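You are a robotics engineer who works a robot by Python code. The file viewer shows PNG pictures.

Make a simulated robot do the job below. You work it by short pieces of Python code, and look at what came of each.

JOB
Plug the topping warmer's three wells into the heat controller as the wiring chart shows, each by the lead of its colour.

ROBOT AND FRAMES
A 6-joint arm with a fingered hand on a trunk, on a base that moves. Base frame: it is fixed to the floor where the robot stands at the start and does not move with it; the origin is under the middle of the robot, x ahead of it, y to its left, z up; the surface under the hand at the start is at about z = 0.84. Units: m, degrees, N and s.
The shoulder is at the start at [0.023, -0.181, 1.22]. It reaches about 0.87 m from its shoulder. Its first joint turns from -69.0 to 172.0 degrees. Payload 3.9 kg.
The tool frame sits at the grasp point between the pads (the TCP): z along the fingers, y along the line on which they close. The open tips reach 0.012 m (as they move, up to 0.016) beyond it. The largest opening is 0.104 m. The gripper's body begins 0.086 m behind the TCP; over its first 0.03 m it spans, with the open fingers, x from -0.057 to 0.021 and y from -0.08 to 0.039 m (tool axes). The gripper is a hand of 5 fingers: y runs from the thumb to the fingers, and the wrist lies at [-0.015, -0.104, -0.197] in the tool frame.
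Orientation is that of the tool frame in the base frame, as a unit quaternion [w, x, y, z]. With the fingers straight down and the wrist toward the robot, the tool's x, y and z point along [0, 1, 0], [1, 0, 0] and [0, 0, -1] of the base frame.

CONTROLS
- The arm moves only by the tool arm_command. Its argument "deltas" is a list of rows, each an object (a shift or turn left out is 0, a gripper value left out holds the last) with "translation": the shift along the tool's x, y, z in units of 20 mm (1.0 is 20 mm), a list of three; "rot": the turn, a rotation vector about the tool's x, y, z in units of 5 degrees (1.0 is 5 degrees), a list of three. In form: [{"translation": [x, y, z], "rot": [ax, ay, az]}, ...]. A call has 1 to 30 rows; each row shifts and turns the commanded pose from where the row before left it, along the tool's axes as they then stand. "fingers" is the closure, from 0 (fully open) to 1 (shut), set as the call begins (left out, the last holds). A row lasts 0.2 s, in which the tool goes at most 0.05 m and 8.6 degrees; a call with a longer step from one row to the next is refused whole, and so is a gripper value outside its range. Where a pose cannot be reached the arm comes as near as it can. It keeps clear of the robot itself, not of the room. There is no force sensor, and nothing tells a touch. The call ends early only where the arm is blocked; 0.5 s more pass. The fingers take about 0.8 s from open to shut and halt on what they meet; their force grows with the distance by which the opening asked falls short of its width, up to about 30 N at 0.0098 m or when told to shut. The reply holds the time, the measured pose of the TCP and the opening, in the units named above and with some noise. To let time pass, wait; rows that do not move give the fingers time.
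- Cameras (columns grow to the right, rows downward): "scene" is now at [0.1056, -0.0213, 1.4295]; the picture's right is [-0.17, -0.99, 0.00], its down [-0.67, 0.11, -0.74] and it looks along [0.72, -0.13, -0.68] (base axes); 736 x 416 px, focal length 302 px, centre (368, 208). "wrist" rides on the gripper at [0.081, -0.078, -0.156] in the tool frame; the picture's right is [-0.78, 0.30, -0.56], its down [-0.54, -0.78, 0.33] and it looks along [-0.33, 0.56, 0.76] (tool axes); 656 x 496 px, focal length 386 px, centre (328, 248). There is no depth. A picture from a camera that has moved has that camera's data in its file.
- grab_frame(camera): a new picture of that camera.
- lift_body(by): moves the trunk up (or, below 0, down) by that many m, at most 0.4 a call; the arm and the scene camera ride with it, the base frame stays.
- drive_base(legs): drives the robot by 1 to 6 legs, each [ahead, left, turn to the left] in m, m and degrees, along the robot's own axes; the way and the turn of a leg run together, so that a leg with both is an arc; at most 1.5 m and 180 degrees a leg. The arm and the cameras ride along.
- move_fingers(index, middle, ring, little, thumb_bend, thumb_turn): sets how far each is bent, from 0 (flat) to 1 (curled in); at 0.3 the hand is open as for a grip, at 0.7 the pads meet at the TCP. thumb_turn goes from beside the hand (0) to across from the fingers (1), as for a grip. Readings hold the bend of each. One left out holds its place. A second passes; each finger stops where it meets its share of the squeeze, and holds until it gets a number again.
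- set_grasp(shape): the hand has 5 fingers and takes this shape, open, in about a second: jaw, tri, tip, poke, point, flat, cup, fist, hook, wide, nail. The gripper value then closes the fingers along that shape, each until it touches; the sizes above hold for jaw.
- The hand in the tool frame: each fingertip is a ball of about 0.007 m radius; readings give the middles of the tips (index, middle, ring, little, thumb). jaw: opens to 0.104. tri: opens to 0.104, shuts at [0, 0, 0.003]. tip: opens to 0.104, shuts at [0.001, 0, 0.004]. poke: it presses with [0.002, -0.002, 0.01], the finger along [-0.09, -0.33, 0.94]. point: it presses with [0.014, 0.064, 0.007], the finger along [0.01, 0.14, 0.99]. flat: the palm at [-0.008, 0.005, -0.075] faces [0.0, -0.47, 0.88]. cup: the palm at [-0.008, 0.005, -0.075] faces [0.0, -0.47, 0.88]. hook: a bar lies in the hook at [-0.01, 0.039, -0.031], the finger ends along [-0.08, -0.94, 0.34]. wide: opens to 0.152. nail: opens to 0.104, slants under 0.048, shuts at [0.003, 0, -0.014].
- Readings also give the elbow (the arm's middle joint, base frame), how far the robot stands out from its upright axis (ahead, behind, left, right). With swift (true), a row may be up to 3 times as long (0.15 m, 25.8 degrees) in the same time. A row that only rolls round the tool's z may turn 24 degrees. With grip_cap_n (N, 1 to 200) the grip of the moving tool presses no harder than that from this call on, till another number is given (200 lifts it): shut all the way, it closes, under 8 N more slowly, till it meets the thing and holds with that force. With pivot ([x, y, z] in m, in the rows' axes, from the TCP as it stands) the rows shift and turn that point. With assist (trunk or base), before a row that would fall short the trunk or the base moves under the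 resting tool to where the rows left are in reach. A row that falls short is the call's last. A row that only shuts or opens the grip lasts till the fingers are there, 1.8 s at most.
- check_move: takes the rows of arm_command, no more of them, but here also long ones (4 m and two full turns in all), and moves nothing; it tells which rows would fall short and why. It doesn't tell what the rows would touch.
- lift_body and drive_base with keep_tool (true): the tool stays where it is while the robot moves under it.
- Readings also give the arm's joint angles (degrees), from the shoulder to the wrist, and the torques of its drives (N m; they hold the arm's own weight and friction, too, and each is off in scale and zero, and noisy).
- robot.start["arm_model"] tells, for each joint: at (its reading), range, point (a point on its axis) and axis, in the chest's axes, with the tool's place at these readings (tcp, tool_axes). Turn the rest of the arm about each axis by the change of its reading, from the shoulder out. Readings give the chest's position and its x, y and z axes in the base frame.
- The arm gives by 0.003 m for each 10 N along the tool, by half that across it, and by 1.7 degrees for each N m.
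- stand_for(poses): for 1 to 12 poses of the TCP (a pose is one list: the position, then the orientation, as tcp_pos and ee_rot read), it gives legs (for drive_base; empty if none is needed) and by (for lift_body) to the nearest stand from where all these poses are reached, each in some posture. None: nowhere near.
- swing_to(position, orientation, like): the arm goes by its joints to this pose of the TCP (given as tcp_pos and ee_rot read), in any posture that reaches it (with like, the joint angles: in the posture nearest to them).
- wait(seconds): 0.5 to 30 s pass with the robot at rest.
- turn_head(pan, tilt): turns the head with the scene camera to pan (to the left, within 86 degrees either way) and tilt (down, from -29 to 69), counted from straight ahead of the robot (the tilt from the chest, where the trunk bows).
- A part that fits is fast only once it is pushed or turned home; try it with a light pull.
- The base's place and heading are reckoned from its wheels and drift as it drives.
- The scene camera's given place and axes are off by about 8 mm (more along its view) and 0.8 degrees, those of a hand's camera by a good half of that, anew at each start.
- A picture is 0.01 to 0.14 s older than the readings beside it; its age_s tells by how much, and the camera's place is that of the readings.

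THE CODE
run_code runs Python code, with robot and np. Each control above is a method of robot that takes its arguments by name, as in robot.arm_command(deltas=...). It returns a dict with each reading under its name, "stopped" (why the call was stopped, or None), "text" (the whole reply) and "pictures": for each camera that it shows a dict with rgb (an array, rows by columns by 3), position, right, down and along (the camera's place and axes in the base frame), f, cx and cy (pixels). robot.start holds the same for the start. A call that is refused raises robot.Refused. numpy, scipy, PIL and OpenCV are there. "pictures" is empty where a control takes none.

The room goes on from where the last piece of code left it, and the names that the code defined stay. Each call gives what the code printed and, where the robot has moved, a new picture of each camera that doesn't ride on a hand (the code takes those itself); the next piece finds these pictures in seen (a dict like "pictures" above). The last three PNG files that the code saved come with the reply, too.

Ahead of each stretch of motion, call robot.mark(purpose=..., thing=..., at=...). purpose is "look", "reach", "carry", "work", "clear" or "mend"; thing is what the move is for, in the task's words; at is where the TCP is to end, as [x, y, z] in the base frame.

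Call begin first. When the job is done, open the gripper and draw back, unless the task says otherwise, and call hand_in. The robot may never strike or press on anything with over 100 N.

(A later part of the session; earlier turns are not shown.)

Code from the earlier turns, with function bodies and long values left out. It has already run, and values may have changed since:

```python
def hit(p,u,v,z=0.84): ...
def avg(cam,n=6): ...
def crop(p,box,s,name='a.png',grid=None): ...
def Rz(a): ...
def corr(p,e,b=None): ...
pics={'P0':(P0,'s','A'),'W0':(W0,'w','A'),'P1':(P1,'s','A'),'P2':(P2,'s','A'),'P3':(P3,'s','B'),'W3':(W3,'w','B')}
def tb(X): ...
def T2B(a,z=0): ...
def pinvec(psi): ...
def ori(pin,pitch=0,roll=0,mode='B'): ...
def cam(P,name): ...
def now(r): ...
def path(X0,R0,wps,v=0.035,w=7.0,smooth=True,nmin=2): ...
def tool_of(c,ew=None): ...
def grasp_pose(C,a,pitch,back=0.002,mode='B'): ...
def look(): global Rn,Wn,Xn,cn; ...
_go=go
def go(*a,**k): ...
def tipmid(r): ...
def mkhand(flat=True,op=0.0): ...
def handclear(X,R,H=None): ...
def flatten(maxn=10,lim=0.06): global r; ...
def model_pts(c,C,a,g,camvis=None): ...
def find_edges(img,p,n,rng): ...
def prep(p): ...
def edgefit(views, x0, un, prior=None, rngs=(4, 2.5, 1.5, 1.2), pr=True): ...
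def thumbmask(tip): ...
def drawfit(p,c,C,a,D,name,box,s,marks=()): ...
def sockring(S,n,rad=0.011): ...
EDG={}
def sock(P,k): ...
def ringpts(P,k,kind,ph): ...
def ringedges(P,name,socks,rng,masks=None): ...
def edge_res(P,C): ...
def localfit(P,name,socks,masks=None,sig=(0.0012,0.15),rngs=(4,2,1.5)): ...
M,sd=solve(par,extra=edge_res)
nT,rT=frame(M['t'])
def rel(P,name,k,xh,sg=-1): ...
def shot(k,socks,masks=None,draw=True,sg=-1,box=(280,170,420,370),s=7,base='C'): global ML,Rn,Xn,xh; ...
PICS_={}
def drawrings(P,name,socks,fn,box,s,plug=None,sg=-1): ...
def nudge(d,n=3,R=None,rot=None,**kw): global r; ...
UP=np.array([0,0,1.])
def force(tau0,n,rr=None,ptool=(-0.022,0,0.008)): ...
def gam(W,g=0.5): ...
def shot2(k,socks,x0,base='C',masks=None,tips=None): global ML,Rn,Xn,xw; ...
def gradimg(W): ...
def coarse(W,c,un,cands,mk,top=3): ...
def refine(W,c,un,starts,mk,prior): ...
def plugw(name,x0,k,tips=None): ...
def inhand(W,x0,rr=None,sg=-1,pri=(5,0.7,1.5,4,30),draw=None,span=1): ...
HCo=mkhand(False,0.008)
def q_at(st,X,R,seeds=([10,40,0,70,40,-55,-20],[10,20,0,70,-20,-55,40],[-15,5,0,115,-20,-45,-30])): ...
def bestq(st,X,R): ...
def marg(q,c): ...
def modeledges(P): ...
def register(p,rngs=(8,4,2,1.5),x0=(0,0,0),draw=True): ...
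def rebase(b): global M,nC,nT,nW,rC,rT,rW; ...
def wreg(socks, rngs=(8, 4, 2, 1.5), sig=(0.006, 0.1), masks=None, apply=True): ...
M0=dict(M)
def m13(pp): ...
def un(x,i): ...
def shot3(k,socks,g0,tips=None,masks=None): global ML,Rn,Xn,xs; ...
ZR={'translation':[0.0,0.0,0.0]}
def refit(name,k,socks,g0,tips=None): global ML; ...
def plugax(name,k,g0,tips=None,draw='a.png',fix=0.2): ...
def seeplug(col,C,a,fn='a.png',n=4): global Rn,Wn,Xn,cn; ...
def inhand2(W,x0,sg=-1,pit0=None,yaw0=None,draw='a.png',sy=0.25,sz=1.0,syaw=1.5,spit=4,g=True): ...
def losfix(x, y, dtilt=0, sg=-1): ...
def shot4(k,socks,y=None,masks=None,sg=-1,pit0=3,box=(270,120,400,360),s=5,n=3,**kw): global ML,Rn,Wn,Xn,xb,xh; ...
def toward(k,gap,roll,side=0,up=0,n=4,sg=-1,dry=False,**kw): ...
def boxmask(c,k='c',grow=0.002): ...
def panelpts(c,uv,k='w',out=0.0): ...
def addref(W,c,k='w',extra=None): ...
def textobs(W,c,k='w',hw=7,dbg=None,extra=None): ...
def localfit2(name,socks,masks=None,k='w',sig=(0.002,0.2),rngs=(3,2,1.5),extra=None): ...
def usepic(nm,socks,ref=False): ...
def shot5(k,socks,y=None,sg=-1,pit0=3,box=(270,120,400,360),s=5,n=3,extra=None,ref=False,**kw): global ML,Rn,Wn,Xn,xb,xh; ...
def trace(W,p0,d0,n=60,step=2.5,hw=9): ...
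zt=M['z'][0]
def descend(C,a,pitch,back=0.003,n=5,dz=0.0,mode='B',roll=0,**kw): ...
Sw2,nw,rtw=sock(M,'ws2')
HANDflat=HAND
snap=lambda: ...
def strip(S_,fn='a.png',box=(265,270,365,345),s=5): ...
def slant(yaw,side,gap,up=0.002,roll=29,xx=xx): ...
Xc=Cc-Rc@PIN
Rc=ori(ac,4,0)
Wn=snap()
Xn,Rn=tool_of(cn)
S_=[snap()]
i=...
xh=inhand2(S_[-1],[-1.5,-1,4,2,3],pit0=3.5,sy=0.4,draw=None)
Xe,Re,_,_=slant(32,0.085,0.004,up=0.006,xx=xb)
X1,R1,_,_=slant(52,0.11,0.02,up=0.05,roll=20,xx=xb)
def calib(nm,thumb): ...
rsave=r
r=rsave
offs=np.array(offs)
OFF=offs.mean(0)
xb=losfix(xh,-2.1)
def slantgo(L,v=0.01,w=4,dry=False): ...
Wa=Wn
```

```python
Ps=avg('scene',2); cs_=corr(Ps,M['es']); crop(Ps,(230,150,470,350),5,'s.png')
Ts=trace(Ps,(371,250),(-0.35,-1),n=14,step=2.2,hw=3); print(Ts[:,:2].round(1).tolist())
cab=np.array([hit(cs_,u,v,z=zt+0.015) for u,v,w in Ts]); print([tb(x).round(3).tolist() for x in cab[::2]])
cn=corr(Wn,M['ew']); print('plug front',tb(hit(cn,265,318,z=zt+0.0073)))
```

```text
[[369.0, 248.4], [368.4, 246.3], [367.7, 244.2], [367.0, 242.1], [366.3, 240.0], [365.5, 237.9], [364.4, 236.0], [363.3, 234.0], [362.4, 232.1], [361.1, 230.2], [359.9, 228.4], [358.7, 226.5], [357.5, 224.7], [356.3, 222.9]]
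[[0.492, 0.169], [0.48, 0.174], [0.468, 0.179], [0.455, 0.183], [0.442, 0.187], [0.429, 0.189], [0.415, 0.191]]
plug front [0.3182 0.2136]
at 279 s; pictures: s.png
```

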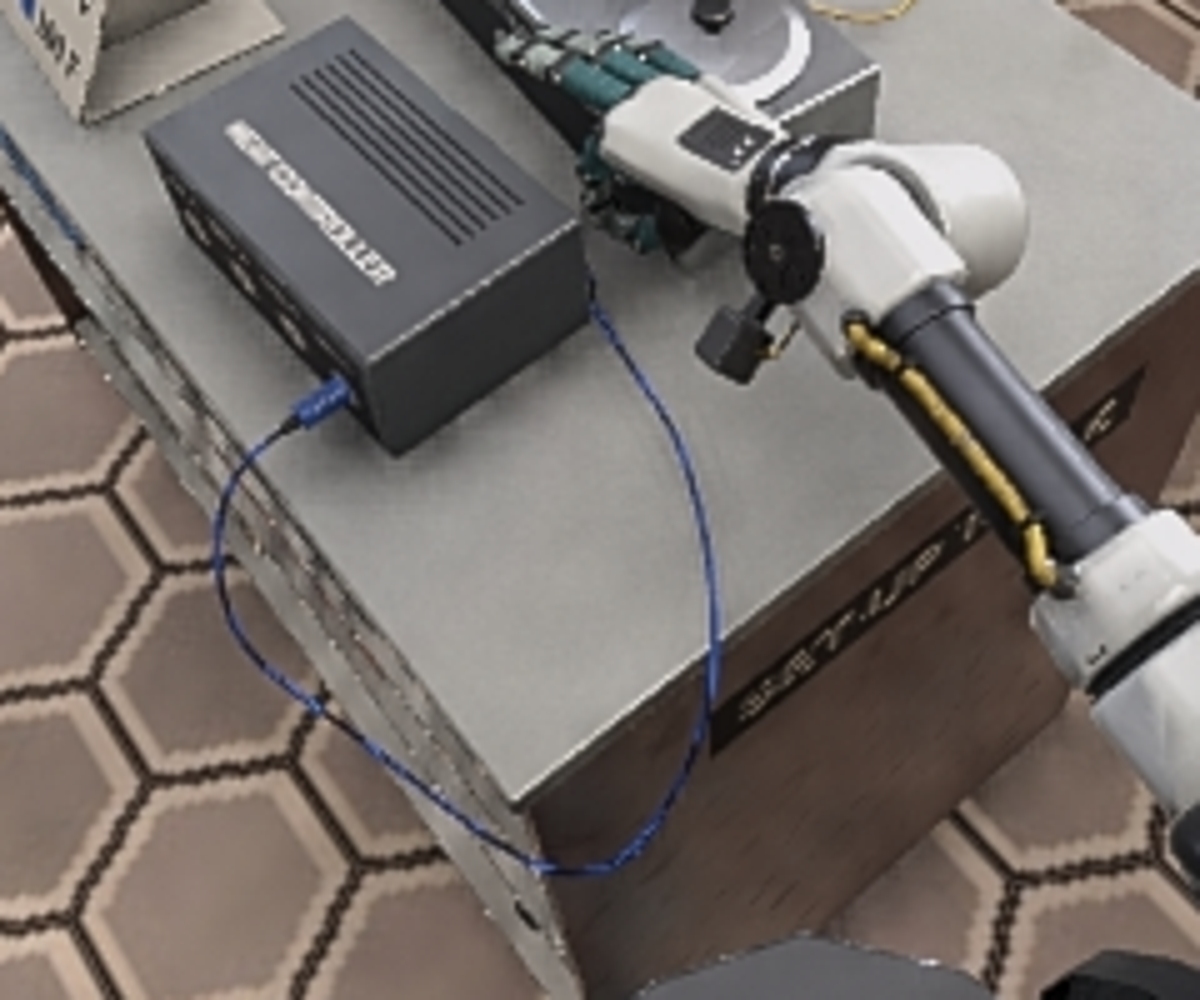

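```python
import inspect, types
names=[k for k,v in globals().items() if isinstance(v,types.FunctionType)]
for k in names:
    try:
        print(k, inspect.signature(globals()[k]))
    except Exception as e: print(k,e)
print({k:v for k,v in r.items() if k not in ('pictures','text')})
from PIL import Image
W=robot.grab_frame(camera='wrist')['pictures']['wrist']
S=robot.grab_frame(camera='scene')['pictures']['scene']
Image.fromarray(W['rgb']).resize((1312,992),Image.LANCZOS).save('w.png')
Image.fromarray(S['rgb']).resize((1472,832),Image.LANCZOS).save('s.png')
```

```text
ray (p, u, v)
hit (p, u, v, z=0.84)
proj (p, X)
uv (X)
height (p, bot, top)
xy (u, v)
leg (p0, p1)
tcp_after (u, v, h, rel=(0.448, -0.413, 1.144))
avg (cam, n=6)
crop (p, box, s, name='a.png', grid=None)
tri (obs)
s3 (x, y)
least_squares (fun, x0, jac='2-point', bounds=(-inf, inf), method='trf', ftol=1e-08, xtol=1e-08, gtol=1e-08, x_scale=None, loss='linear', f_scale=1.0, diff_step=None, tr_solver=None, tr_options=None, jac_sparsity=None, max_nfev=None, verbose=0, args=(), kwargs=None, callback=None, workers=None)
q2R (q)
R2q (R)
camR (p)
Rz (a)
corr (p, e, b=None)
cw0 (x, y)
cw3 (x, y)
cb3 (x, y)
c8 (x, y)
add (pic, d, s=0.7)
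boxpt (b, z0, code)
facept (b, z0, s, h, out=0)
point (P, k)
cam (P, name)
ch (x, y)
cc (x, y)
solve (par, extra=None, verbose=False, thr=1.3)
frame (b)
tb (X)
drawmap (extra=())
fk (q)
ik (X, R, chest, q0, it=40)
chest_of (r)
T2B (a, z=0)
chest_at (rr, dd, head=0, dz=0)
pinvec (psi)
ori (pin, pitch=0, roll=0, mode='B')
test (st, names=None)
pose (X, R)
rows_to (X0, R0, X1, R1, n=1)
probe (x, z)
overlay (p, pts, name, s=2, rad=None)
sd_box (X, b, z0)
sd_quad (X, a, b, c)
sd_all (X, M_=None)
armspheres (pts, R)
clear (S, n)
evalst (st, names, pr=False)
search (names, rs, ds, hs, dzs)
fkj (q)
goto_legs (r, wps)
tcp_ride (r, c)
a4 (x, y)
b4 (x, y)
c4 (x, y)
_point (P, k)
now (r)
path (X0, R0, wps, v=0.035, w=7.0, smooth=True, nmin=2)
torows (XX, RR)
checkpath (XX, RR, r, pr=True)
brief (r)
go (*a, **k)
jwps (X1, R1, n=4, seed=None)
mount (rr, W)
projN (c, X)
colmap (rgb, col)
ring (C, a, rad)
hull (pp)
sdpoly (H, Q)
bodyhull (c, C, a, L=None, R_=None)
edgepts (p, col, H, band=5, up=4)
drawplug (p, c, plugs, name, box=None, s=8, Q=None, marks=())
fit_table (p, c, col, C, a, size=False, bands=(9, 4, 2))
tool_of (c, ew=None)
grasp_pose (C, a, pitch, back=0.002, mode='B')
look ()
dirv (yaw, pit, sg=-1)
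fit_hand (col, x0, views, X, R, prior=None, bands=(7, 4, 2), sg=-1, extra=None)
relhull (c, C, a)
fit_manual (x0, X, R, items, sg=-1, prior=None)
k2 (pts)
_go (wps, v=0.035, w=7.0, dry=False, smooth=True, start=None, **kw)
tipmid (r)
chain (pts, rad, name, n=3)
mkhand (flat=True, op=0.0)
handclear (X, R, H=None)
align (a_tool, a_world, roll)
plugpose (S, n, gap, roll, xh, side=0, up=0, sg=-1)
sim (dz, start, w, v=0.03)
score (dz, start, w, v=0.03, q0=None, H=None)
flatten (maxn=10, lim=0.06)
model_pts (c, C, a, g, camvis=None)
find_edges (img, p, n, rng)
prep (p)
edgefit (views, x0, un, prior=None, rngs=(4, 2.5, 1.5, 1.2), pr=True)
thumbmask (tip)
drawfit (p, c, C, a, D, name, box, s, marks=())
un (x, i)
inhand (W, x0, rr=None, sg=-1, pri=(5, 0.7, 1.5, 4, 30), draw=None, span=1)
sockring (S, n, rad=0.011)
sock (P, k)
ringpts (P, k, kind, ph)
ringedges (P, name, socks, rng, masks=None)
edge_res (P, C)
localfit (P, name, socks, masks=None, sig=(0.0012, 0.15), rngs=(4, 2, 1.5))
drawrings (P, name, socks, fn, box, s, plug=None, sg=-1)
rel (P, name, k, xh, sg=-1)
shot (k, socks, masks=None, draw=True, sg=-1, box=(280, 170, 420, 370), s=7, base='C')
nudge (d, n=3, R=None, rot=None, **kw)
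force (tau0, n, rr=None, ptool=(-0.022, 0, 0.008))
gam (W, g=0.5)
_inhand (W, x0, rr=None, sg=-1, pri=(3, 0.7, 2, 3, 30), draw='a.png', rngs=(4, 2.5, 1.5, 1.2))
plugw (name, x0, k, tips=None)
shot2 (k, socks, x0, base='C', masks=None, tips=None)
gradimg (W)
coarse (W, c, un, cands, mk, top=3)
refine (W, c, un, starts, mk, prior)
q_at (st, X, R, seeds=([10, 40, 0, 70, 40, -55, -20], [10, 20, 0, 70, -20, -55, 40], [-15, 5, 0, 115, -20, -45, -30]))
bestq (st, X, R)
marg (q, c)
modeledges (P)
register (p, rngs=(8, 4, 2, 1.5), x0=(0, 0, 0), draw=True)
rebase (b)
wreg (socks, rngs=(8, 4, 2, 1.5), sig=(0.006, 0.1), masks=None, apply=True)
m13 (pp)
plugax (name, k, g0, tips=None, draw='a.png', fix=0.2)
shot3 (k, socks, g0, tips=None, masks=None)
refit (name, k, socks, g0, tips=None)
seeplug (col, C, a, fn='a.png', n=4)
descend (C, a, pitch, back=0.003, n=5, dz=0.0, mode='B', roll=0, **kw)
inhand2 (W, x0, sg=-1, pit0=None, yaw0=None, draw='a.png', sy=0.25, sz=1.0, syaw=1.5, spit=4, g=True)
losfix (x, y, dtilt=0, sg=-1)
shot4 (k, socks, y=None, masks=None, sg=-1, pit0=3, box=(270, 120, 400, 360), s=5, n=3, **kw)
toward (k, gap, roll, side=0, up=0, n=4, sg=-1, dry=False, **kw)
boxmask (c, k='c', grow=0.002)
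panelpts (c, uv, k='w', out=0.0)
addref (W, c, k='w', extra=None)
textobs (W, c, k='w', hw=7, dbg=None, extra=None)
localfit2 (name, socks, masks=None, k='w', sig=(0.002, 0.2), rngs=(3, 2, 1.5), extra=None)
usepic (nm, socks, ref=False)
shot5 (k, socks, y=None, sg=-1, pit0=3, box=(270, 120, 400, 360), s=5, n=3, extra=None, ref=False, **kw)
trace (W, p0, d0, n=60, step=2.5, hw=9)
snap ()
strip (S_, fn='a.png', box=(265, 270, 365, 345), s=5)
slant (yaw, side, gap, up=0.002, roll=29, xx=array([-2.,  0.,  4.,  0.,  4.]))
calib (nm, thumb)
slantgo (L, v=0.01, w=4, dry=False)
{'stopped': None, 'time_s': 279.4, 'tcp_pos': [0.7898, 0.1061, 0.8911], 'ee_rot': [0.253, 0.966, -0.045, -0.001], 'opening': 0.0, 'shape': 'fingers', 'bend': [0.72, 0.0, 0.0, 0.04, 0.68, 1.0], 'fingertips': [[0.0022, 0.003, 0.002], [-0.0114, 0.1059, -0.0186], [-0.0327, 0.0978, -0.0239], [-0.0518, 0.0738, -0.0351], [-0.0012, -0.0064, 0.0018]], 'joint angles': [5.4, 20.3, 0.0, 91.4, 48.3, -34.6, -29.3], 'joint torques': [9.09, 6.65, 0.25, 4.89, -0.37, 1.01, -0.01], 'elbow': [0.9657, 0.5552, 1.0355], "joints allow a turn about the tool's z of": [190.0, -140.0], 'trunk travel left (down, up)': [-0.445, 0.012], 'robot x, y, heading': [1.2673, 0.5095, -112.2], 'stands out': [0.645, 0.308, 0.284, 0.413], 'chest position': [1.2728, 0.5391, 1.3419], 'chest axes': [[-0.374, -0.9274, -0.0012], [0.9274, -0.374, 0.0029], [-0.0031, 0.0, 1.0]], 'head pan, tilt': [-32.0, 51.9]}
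at 279 s; pictures: w.png, s.png
```

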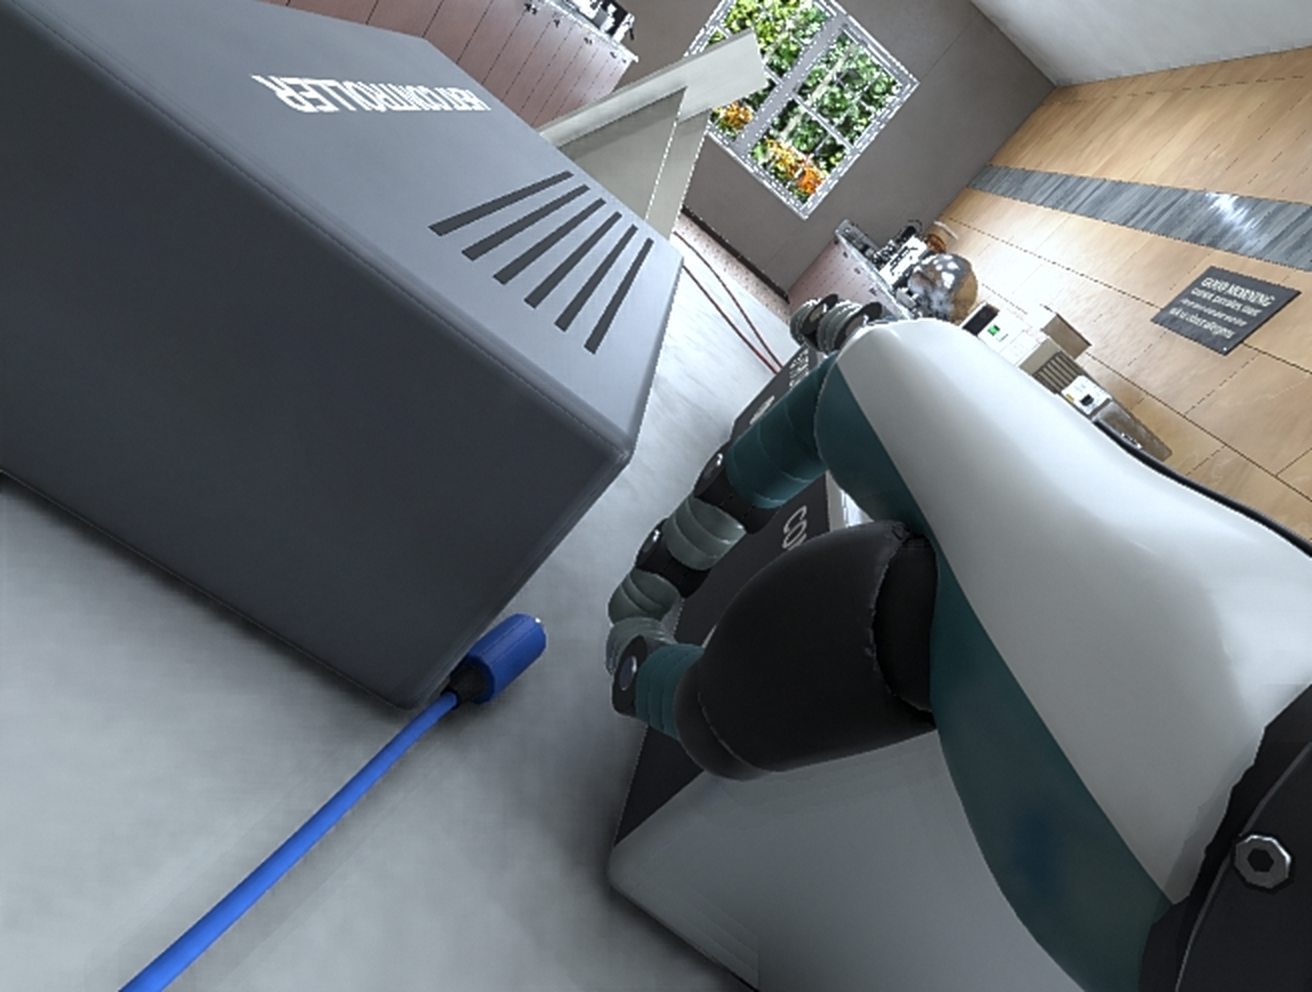

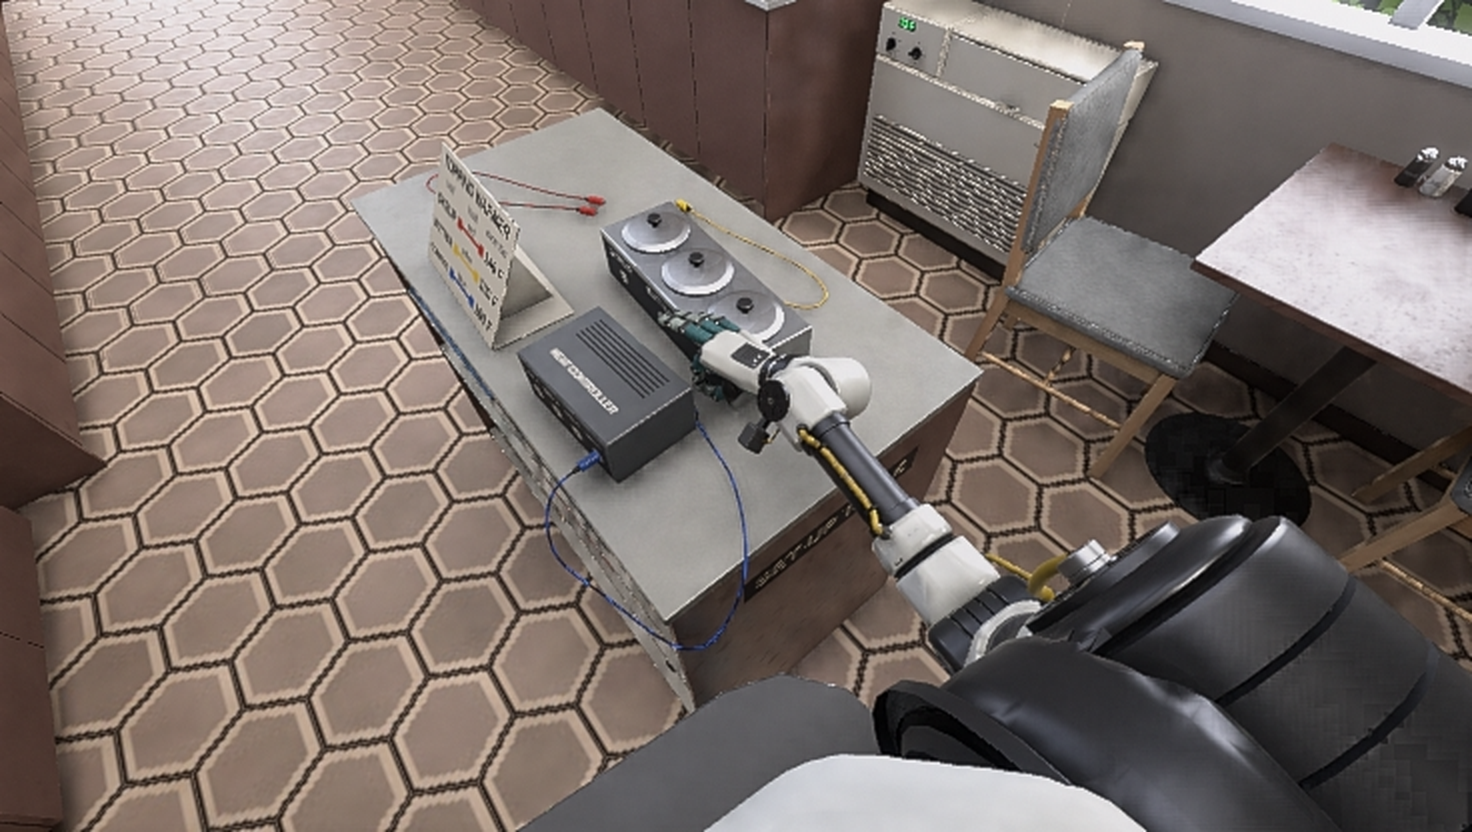

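```python
def scan(o,path,depth=0,out=None):
    if depth>3: return
    if isinstance(o,dict):
        if 'shape' in o and 'fingertips' in o: out.append((o.get('time_s'),path,o['shape'],o.get('opening'),o.get('bend'),o['fingertips'])); return
        for k,v in list(o.items())[:200]: scan(v,path+'['+repr(k)+']',depth+1,out)
    elif isinstance(o,(list,tuple)):
        for i,v in enumerate(o[:50]): scan(v,path+'[%d]'%i,depth+1,out)
out=[]
for k,v in list(globals().items()):
    if not k.startswith('__'): scan(v,k,0,out)
scan(robot.start,'start',0,out)
seen_t=set()
for o in sorted(out,key=lambda o:o[0] or 0):
    if o[0] in seen_t: continue
    seen_t.add(o[0]); print(o)
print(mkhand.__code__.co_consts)
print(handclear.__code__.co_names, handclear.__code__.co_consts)
print(type(HANDflat), len(HANDflat))
for h in HANDflat[:200]: print(h if not isinstance(h,tuple) else (np.round(h[0],4),)+h[1:])
```

```text
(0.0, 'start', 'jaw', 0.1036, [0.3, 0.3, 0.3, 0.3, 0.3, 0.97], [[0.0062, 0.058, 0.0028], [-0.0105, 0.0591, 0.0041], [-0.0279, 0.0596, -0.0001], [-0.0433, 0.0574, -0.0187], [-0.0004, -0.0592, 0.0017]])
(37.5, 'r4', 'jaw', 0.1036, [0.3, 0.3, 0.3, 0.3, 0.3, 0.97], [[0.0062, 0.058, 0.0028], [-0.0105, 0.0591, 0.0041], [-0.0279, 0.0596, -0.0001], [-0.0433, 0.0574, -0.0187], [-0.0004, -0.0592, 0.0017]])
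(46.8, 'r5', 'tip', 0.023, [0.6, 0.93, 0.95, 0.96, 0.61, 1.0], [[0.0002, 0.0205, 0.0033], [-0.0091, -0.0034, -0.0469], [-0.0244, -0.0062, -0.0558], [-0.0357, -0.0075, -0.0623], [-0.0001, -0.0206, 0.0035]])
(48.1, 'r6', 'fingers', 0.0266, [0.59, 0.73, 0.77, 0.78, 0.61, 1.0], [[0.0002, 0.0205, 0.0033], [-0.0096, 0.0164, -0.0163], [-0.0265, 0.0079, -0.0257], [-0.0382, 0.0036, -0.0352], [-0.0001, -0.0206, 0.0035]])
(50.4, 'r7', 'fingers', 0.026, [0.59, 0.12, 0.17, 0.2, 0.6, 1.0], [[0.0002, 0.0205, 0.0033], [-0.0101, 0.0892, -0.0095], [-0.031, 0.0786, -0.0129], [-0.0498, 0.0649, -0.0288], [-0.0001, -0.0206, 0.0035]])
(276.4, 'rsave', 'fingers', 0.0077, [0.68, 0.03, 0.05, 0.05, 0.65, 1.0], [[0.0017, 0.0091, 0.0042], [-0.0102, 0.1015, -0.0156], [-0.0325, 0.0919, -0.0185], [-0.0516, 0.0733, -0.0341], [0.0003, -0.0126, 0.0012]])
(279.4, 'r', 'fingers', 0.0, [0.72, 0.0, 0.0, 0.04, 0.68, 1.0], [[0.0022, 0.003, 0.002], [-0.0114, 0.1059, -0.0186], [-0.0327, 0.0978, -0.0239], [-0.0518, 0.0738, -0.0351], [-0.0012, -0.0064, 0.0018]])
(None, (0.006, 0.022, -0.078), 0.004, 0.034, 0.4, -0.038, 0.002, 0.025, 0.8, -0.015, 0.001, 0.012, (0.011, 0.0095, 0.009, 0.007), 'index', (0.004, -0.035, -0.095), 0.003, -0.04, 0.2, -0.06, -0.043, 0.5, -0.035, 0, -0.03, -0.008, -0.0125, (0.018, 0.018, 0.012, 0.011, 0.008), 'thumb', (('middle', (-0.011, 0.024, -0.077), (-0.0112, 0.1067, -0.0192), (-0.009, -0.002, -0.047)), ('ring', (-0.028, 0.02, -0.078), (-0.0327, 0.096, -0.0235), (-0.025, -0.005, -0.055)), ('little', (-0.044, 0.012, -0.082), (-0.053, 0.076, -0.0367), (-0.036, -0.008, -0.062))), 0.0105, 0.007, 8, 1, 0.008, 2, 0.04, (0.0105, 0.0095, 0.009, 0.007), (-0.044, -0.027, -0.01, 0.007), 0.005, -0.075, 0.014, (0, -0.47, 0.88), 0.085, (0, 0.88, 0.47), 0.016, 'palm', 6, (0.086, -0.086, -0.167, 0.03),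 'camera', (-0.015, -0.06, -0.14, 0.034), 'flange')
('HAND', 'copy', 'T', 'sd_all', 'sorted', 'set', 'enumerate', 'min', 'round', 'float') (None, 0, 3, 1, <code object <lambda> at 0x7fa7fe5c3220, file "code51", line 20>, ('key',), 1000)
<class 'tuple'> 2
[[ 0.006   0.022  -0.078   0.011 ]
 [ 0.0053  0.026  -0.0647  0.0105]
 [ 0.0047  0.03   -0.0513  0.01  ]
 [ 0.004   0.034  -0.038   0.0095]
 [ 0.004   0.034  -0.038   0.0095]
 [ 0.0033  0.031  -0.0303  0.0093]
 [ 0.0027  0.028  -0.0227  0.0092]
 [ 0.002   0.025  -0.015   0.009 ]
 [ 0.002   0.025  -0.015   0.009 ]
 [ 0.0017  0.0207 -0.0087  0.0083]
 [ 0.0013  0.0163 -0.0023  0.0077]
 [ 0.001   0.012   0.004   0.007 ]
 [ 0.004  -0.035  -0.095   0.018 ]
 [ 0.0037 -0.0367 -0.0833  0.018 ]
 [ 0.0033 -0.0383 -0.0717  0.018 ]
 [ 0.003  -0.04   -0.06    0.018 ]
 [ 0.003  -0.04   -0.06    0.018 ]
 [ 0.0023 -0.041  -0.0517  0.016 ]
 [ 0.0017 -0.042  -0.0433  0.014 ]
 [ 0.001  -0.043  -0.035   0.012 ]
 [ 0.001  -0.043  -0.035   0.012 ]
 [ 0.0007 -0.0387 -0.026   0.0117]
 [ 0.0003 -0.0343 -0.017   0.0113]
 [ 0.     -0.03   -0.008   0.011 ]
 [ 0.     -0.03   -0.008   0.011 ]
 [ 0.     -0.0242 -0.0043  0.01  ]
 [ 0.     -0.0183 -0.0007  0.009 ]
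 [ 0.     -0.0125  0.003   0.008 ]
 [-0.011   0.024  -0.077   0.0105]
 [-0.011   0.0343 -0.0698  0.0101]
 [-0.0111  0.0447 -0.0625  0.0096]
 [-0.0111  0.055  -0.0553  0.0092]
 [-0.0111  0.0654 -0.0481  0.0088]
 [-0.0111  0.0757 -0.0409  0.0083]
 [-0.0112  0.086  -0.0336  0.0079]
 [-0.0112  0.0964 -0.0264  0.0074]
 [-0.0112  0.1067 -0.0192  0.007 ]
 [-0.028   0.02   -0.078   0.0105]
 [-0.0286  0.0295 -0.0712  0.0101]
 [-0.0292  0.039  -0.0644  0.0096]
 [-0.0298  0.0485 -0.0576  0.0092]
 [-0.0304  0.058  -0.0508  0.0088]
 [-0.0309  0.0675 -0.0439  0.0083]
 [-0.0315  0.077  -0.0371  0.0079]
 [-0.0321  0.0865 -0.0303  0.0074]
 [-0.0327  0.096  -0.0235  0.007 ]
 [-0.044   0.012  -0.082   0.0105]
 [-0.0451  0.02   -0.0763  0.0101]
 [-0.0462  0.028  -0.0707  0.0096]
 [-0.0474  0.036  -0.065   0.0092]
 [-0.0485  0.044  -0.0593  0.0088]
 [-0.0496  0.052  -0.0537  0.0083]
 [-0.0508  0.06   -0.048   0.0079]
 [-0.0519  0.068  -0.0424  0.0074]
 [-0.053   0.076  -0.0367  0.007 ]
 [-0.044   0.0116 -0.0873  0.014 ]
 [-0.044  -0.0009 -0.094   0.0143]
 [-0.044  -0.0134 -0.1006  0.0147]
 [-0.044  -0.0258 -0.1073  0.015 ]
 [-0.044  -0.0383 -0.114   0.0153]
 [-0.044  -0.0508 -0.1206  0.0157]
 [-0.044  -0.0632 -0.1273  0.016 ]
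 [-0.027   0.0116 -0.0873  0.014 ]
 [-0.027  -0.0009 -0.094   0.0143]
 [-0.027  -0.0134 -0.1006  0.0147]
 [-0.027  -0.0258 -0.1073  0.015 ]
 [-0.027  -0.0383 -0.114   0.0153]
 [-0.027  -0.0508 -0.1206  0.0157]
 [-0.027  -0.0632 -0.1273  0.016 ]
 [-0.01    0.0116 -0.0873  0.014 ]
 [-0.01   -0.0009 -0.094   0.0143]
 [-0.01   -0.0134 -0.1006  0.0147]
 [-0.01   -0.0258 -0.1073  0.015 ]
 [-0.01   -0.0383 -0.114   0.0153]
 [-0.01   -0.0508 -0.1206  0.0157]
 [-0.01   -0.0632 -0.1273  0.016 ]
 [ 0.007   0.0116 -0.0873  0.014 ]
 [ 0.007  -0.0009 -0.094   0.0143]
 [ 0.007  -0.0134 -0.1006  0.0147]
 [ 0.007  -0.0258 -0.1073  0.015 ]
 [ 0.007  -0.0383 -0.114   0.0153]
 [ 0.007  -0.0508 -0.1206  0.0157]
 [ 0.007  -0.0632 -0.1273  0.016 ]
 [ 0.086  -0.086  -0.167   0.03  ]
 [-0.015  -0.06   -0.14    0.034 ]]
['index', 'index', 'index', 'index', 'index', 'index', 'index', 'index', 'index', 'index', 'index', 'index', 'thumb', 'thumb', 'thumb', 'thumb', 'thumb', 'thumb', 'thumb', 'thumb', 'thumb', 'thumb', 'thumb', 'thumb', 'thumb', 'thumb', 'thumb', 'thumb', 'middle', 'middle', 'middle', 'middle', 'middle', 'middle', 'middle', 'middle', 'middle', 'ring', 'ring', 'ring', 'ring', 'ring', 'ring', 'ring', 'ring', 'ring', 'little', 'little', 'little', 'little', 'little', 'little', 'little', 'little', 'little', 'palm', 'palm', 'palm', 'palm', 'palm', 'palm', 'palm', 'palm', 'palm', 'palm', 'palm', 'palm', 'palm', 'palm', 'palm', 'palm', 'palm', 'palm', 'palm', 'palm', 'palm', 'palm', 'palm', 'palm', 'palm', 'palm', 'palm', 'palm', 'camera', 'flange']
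at 279 s; pictures: none, as the robot has not moved
```

```python
X,R=now(r); print(tb(X),X[2]-zt, R)
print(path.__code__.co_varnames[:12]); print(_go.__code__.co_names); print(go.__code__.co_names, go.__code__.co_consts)
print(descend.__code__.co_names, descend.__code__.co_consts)
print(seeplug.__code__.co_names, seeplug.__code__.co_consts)
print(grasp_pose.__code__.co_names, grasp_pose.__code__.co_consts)
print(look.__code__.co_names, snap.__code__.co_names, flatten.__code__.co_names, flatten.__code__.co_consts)
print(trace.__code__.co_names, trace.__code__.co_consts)
w=[(T2B((0.365,0.224),0.925),ori(pinvec(-24),4,24)),(T2B((0.39,0.212),0.972),ori(pinvec(-28),4,11))]
HAND=HANDflat
XX,RR=path(X,R,w,v=0.03,w=7)[:2]
for a,b in zip(XX,RR): print(np.round(tb(a),3),round(a[2]-zt,3),handclear(a,b))
print(handclear(X,R))
```

```text
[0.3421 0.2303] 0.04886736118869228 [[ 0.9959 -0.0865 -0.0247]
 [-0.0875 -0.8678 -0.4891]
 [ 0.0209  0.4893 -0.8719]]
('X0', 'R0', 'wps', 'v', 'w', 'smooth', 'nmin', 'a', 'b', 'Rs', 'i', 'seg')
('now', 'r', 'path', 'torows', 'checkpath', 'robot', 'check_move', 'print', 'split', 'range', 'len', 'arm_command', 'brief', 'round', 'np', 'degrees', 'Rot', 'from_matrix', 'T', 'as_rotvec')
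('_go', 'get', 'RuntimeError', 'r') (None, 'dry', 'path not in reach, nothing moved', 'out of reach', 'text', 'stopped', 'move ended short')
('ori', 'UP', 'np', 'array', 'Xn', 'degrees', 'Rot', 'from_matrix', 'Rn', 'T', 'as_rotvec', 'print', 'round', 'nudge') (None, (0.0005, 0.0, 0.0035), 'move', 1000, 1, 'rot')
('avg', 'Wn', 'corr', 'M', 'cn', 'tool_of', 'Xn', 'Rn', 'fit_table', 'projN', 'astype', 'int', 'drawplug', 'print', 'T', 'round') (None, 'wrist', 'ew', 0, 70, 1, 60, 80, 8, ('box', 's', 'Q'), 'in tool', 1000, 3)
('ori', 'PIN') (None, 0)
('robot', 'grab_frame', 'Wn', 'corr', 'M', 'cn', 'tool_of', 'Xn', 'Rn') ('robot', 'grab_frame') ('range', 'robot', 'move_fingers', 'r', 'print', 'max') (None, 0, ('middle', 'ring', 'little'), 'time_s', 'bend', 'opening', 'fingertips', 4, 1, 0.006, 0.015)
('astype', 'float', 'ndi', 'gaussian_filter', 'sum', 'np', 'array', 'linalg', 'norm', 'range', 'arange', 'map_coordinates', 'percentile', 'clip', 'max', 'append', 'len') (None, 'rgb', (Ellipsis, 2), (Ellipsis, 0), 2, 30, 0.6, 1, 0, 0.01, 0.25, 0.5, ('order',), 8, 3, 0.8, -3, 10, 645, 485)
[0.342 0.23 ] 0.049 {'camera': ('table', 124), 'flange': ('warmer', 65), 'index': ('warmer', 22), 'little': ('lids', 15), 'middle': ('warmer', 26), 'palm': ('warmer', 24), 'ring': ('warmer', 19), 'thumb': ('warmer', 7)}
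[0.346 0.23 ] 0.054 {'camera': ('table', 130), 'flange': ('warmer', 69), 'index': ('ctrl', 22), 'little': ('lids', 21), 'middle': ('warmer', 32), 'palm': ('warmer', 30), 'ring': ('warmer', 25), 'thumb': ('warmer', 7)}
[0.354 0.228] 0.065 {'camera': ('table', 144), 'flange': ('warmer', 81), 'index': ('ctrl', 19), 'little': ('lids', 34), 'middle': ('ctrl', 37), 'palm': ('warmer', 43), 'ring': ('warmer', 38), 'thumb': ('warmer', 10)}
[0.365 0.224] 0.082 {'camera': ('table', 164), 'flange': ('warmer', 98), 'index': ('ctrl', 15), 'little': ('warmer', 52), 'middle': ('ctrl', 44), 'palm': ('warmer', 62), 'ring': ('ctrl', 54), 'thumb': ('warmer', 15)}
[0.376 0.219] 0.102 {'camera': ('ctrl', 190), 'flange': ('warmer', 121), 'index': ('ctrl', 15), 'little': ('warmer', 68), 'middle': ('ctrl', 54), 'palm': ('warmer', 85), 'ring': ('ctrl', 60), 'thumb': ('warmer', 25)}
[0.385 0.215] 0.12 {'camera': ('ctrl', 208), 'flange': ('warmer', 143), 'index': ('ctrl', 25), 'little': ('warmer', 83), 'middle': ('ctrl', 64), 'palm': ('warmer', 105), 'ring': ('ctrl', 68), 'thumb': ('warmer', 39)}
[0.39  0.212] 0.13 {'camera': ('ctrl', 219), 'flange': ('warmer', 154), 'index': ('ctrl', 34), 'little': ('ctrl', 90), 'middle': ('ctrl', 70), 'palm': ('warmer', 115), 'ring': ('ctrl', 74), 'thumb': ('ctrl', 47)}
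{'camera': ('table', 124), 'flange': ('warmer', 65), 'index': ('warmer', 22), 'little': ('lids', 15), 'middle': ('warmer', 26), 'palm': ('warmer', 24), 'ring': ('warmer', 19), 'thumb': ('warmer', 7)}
at 279 s; pictures: none, as the robot has not moved
```

```python
Cc=T2B((0.442,0.187),zt+0.0145); ac=pinvec(-76)
robot.mark(purpose='mend',thing='blue lead',at=list(map(float,Cc)))
HAND=HANDflat
w=[(T2B((0.365,0.224),0.925),ori(pinvec(-24),4,24)),(T2B((0.395,0.211),0.968),ori(pinvec(-34),4,11)),(T2B((0.43,0.193),0.972),ori(pinvec(-55),2,2))]
go(w,v=0.03,w=7.5)
r=robot.set_grasp(shape='tri')
print(r['time_s'],r['shape'],r['opening'],r['bend'],r['fingertips'])
look(); Image.fromarray(Wn['rgb']).resize((984,744),Image.LANCZOS).save('w.png')
```

```text
rows 10 ikerr 0.0 arm (0.074, 'warmer', 'wrist', 0) hand (0.007, 'warmer', 'thumb', 0) 
 qmin [  5.  21.   0.  90.  50. -91. -46.] qmax [ 15.  30.   0. 106.  61. -34. -31.] dqmax 9.0
{'stopped': None, 'time_s': 281.9, 'tcp_pos': [0.8495, 0.1805, 0.9713], 'ee_rot': [0.022, 0.94, 0.34, -0.01], 'opening': 0.0, 'bend': [0.72, 0.0, 0.0, 0.04, 0.68, 1.0], 'joint angles': [15.2, 27.8, 0.0, 106.2, 60.1, -91.9, -45.6], 'joint torques': [10.19, 5.93, 0.12, 4.06, -0.23, 0.65, -0.01], 'chest position': [1.2722, 0.5367, 1.3405]}
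!! ["joints allow a turn about the tool's z of: [110.0, -30.0]"]
 err mm [ 0.8 -0.8 -0.7] deg [ 0.06 -0.04 -0.13]
282.8 tri 0.0986 [0.32, 0.29, 0.92, 0.92, 0.33, 0.97] [[0.0077, 0.0549, 0.0042], [-0.0094, 0.0602, 0.0038], [-0.0253, -0.0077, -0.0501], [-0.0371, -0.008, -0.0546], [-0.0001, -0.0566, 0.0023]]
at 283 s; pictures: scene, w.png
```

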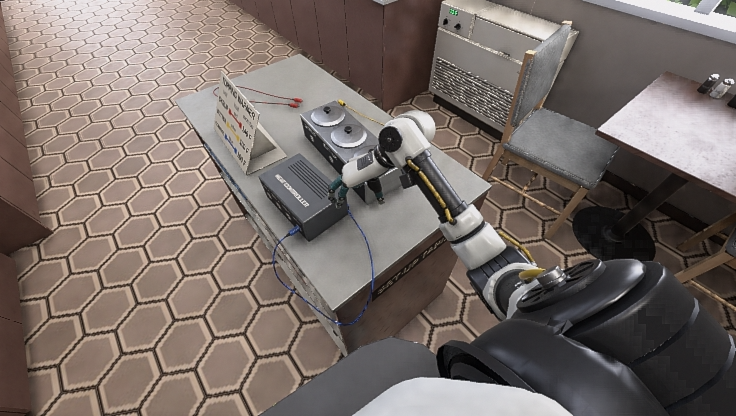

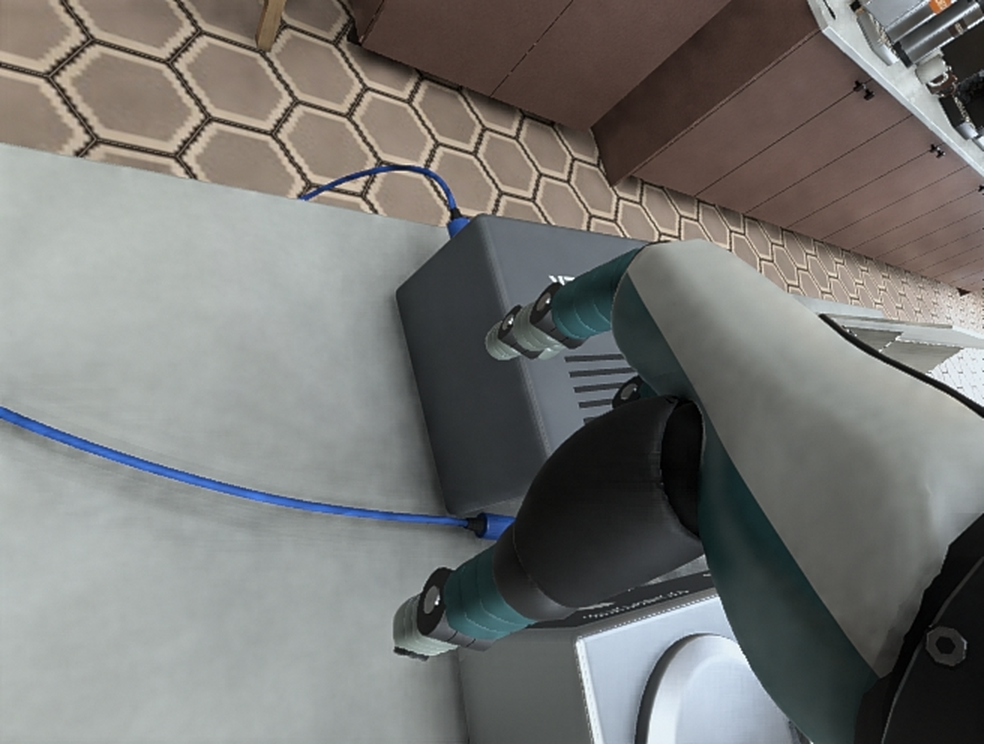

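```python
pp=trace(Wn,(305,347),(-1,0),n=110)
P3=np.array([hit(cn,u,v,zt+0.0145) for u,v in pp]); T3=np.array([tb(p) for p in P3]); print(np.round(T3[::6],4))
i=np.argmin(abs(T3[:,0]-0.442)); Cc=P3[i]; ac=P3[i-5]-P3[i+5]; ac[2]=0; ac/=np.linalg.norm(ac)
print(tb(Cc),np.degrees(np.arctan2(ac@rT,ac@-nT)),ac,pinvec(-76))
Rc=ori(ac,2,0); Xc=Cc-Rc@np.array([0,0,0.0035])
HAND=HCo
go([(Xc+UP*0.065,ori(Rz(-6)@ac,2,1)),(Xc+UP*0.018,Rc)],v=0.03,w=7.5,dry=True)
```

```text
Traceback (most recent call last):
  File "code164", line 3, in <module>
    P3=np.array([hit(cn,u,v,zt+0.0145) for u,v in pp]); T3=np.array([tb(p) for p in P3]); print(np.round(T3[::6],4))
                                           ^^^
ValueError: too many values to unpack (expected 2)
at 283 s; pictures: none, as the robot has not moved
```

```python
print(np.array(pp).shape, np.array(pp)[:3])
pp=np.array(pp)
P3=np.array([hit(cn,u,v,zt+0.0145) for u,v in pp[:,:2]]); T3=np.array([tb(p) for p in P3]); print(np.round(T3[::6],4))
i=np.argmin(abs(T3[:,0]-0.442)); Cc=P3[i]; ac=P3[i-5]-P3[i+5]; ac[2]=0; ac/=np.linalg.norm(ac)
print(tb(Cc),ac,pinvec(-76))
Rc=ori(ac,2,0); Xc=Cc-Rc@np.array([0,0,0.0035])
HAND=HCo
go([(Xc+UP*0.065,ori(Rz(-6)@ac,2,1)),(Xc+UP*0.018,Rc)],v=0.03,w=7.5,dry=True)
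```

```text
(110, 3) [[302.5    347.6235   5.7145]
 [300.     347.2639   5.9736]
 [297.5    346.9599   6.1401]]
[[0.3673 0.1999]
 [0.3808 0.1968]
 [0.3937 0.194 ]
 [0.406  0.1911]
 [0.4176 0.1881]
 [0.4286 0.1851]
 [0.4392 0.1822]
 [0.4492 0.1792]
 [0.4588 0.176 ]
 [0.4679 0.1727]
 [0.4766 0.1693]
 [0.4849 0.1658]
 [0.4929 0.1625]
 [0.5006 0.1591]
 [0.5081 0.1557]
 [0.5152 0.1522]
 [0.5221 0.1487]
 [0.5287 0.1452]
 [0.5352 0.1418]]
[0.4426 0.1814] [-0.5296 -0.8482  0.    ] [-0.4858 -0.874  -0.    ]
rows 6 ikerr 0.1 arm (0.086, 'warmer', 'wrist', 6) hand (0.023, 'ctrl', 'little', 5) 
 qmin [ 14.  21.   0.  90.  57. -96. -74.] qmax [ 16.  28.   0. 106.  61. -91. -46.] dqmax 7.0
every row is in reach
at 283 s; pictures: scene
```

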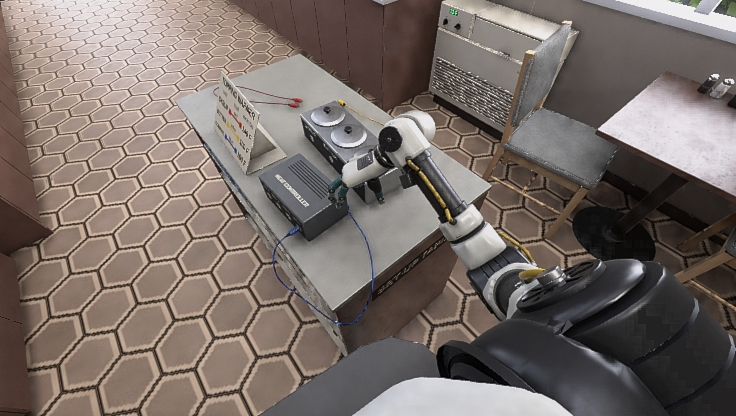

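```python
c0=corr(W,M['ew'])
p0=np.array(trace(W,(215,355),(-1,1),n=90))[:,:2]
def curve(c,pp,h): return np.array([tb(hit(c,u,v,zt+h)) for u,v in pp])
for h in (0.002,0.005,0.008,0.011,0.0145,0.018):
    A=curve(c0,p0,h); B=curve(cn,pp[:,:2],h)
    print(h,[ (round(float(np.interp(x,A[:,0],A[:,1])),4),round(float(np.interp(x,B[:,0],B[:,1])),4)) for x in (0.38,0.40,0.42,0.44)], A[-1].round(3))
```

```text
0.002 [(0.196, 0.1945), (0.1917, 0.1899), (0.187, 0.1848), (0.184, 0.1792)] [0.432 0.184]
0.005 [(0.1961, 0.1951), (0.1919, 0.1906), (0.1873, 0.1855), (0.1839, 0.1799)] [0.433 0.184]
0.008 [(0.1963, 0.1957), (0.1921, 0.1912), (0.1875, 0.1861), (0.1838, 0.1806)] [0.435 0.184]
0.011 [(0.1965, 0.1963), (0.1923, 0.1919), (0.1877, 0.1868), (0.1837, 0.1813)] [0.436 0.184]
0.0145 [(0.1966, 0.197), (0.1925, 0.1925), (0.188, 0.1875), (0.1836, 0.182)] [0.438 0.184]
0.018 [(0.1969, 0.1976), (0.1927, 0.1932), (0.1882, 0.1882), (0.1834, 0.1828)] [0.439 0.183]
at 283 s; pictures: none, as the robot has not moved
```

```python
Cc=Cc.copy(); Cc[2]=zt+0.0125
Rc=ori(ac,2,0); Xc=Cc-Rc@np.array([0,0,0.004])
robot.mark(purpose='mend',thing='blue lead',at=list(map(float,Xc)))
go([(Xc+UP*0.065,ori(Rz(-6)@ac,2,1)),(Xc+UP*0.018,Rc),(Xc,Rc)],v=0.025,w=7.5,fingers=0.75,grip_cap_n=9)
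print(r['opening'],r['bend'],r['fingertips'])
look(); crop(Wn,(200,200,440,400),4,'a.png')
```

```text
rows 7 ikerr 0.1 arm (0.072, 'warmer', 'wrist', 7) hand (0.005, 'table', 'index', 7) 
 qmin [ 14.  20.   0.  87.  56. -95. -76.] qmax [ 16.  28.   0. 106.  61. -91. -46.] dqmax 7.0
{'stopped': None, 'time_s': 284.7, 'tcp_pos': [0.865, 0.1918, 0.8583], 'ee_rot': [0.008, 0.872, 0.488, -0.015], 'opening': 0.0283, 'bend': [0.6, 0.61, 0.96, 0.97, 0.59, 1.0], 'joint angles': [15.9, 19.0, 0.0, 87.8, 54.8, -94.2, -76.0], 'joint torques': [9.8, 5.41, 0.23, 4.52, -0.05, 0.31, 0.02], 'chest position': [1.2724, 0.5365, 1.3405]}
!! ["joints allow a turn about the tool's z of: [80.0, -30.0]"]
 err mm [ 1.7  1.2 -0.4] deg [0.06 0.01 0.44]
0.0283 [0.6, 0.61, 0.96, 0.97, 0.59, 1.0] [[0.0084, 0.0198, 0.0038], [-0.0089, 0.0184, 0.0029], [-0.0243, -0.0072, -0.0559], [-0.036, -0.0085, -0.0635], [-0.0004, -0.0191, 0.0021]]
at 285 s; pictures: scene, a.png
```

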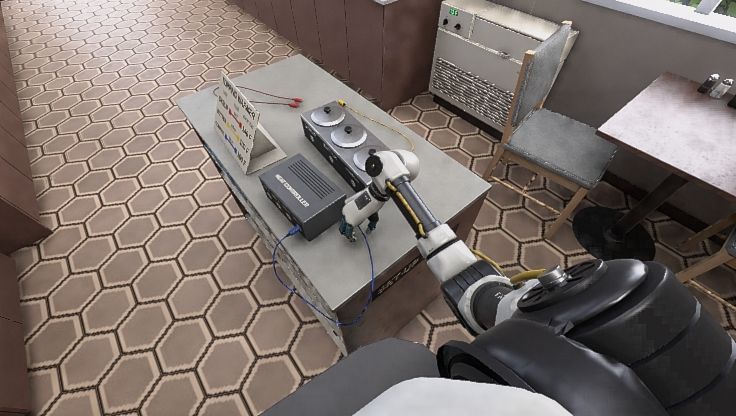

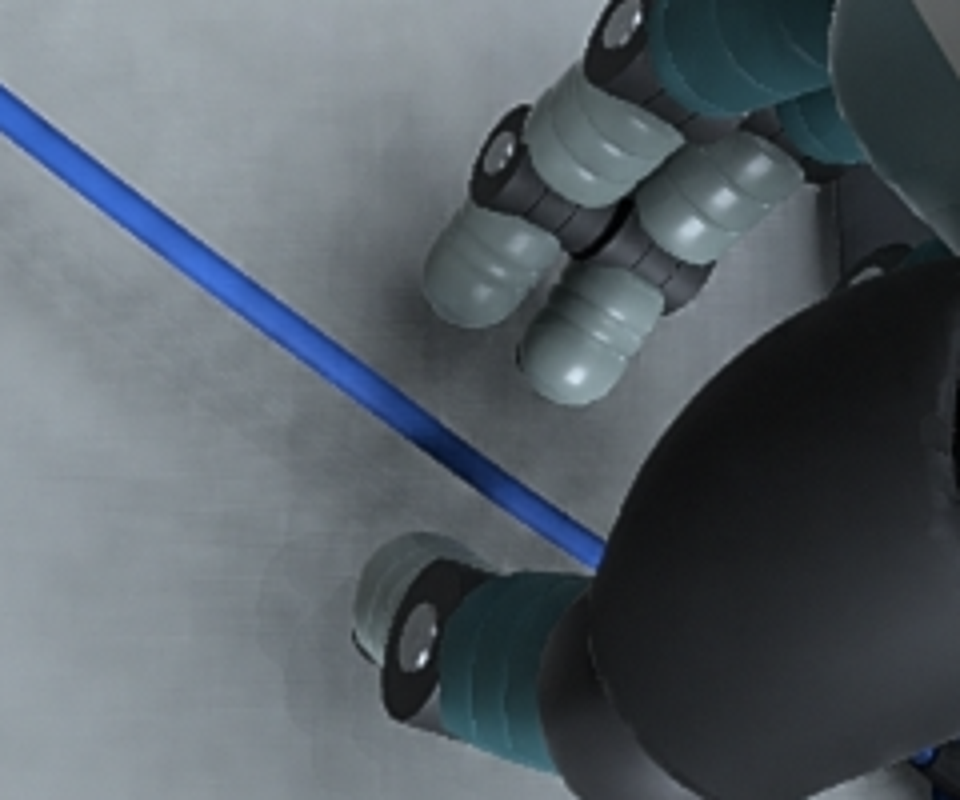

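```python
r=robot.arm_command(deltas=[ZR],fingers=1.0,grip_cap_n=9)
print(r['time_s'],r['opening'],r['bend'],r['fingertips'])
look(); Wa=Wn
X,R=now(r)
X1=T2B((0.55,0.178),X[2]-0.003)
robot.mark(purpose='mend',thing='blue lead',at=list(map(float,X1)))
go([(X+0.3*(X1-X)-UP*0.002,R),(X1,ori(pinvec(-76),2,0))],v=0.015,w=5)
print(r['opening'],r['bend'],r['fingertips'])
look()
im=Image.new('RGB',(1312,496)); im.paste(Image.fromarray(Wa['rgb']),(0,0)); im.paste(Image.fromarray(Wn['rgb']),(656,0)); im.save('a.png')
```

```text
286.2 0.0 [0.7, 0.7, 0.95, 0.96, 0.7, 1.0] [[0.0098, 0.0027, 0.0042], [-0.0092, 0.0039, 0.0062], [-0.0243, -0.0072, -0.0559], [-0.0367, -0.0076, -0.0617], [0.0003, -0.0087, 0.0038]]
rows 10 ikerr 0.1 arm (0.073, 'warmer', 'wrist', 0) hand (0.002, 'table', 'index', 3) 
 qmin [ -4.  20.   0.  87.  56. -94. -77.] qmax [ 16.  31.   0. 108.  66. -87. -72.] dqmax 3.0
{'stopped': None, 'time_s': 289.6, 'tcp_pos': [0.893, 0.2913, 0.858], 'ee_rot': [0.009, 0.863, 0.506, -0.014], 'opening': 0.0, 'bend': [0.7, 0.7, 1.0, 1.0, 0.7, 1.0], 'joint angles': [-3.8, 30.5, 0.0, 108.0, 65.8, -88.3, -71.1], 'joint torques': [6.23, 7.74, 0.27, 4.25, -0.01, 0.22, 0.05], 'chest position': [1.2732, 0.538, 1.342]}
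!! ["joints allow a turn about the tool's z of: [90.0, -30.0]"]
 err mm [-1.3 -2.   3. ] deg [ 0.05 -0.11 -0.16]
0.0 [0.7, 0.7, 1.0, 1.0, 0.7, 1.0] [[0.0087, 0.002, 0.004], [-0.0057, 0.0033, 0.0039], [-0.0249, -0.0045, -0.0658], [-0.0372, -0.0048, -0.0704], [0.0004, -0.0068, 0.0035]]
at 290 s; pictures: scene, a.png
```

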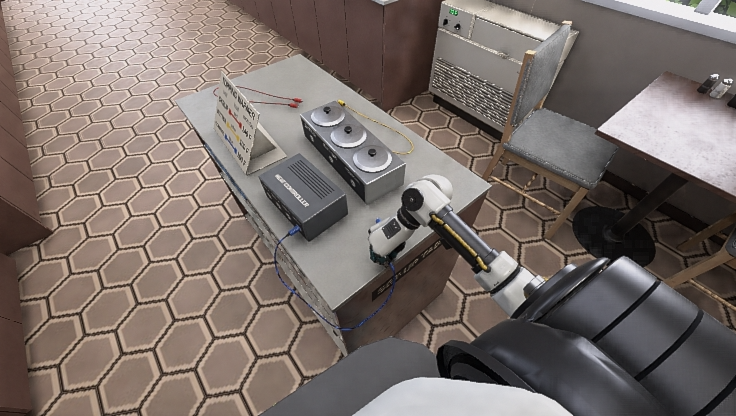

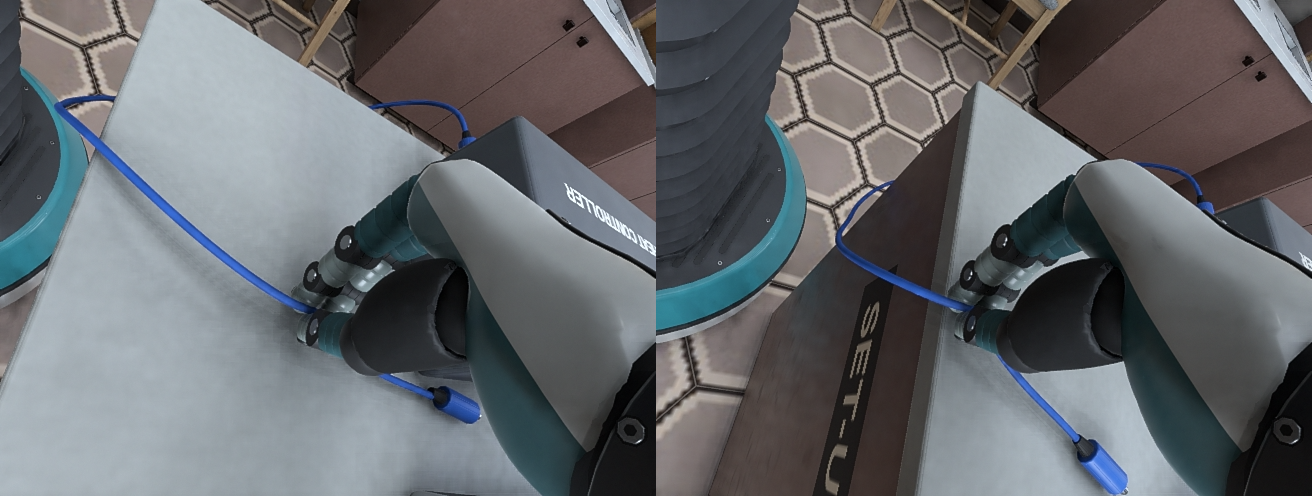

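```python
print(tb(hit(cn,446,465,zt+0.0075)))
r=robot.arm_command(deltas=[ZR],fingers=0.74,grip_cap_n=12)
print(r['time_s'],r['opening'],r['bend'],r['fingertips'])
look(); Image.fromarray(Wn['rgb']).resize((1312,992),Image.LANCZOS).save('w.png')
```

```text
[0.4494 0.2379]
290.6 0.0277 [0.59, 0.6, 0.95, 0.96, 0.59, 1.0] [[0.0093, 0.0208, 0.0036], [-0.0092, 0.0209, 0.0039], [-0.025, -0.0069, -0.0562], [-0.0362, -0.0075, -0.0618], [0.0001, -0.0221, 0.0031]]
at 291 s; pictures: scene, w.png
```

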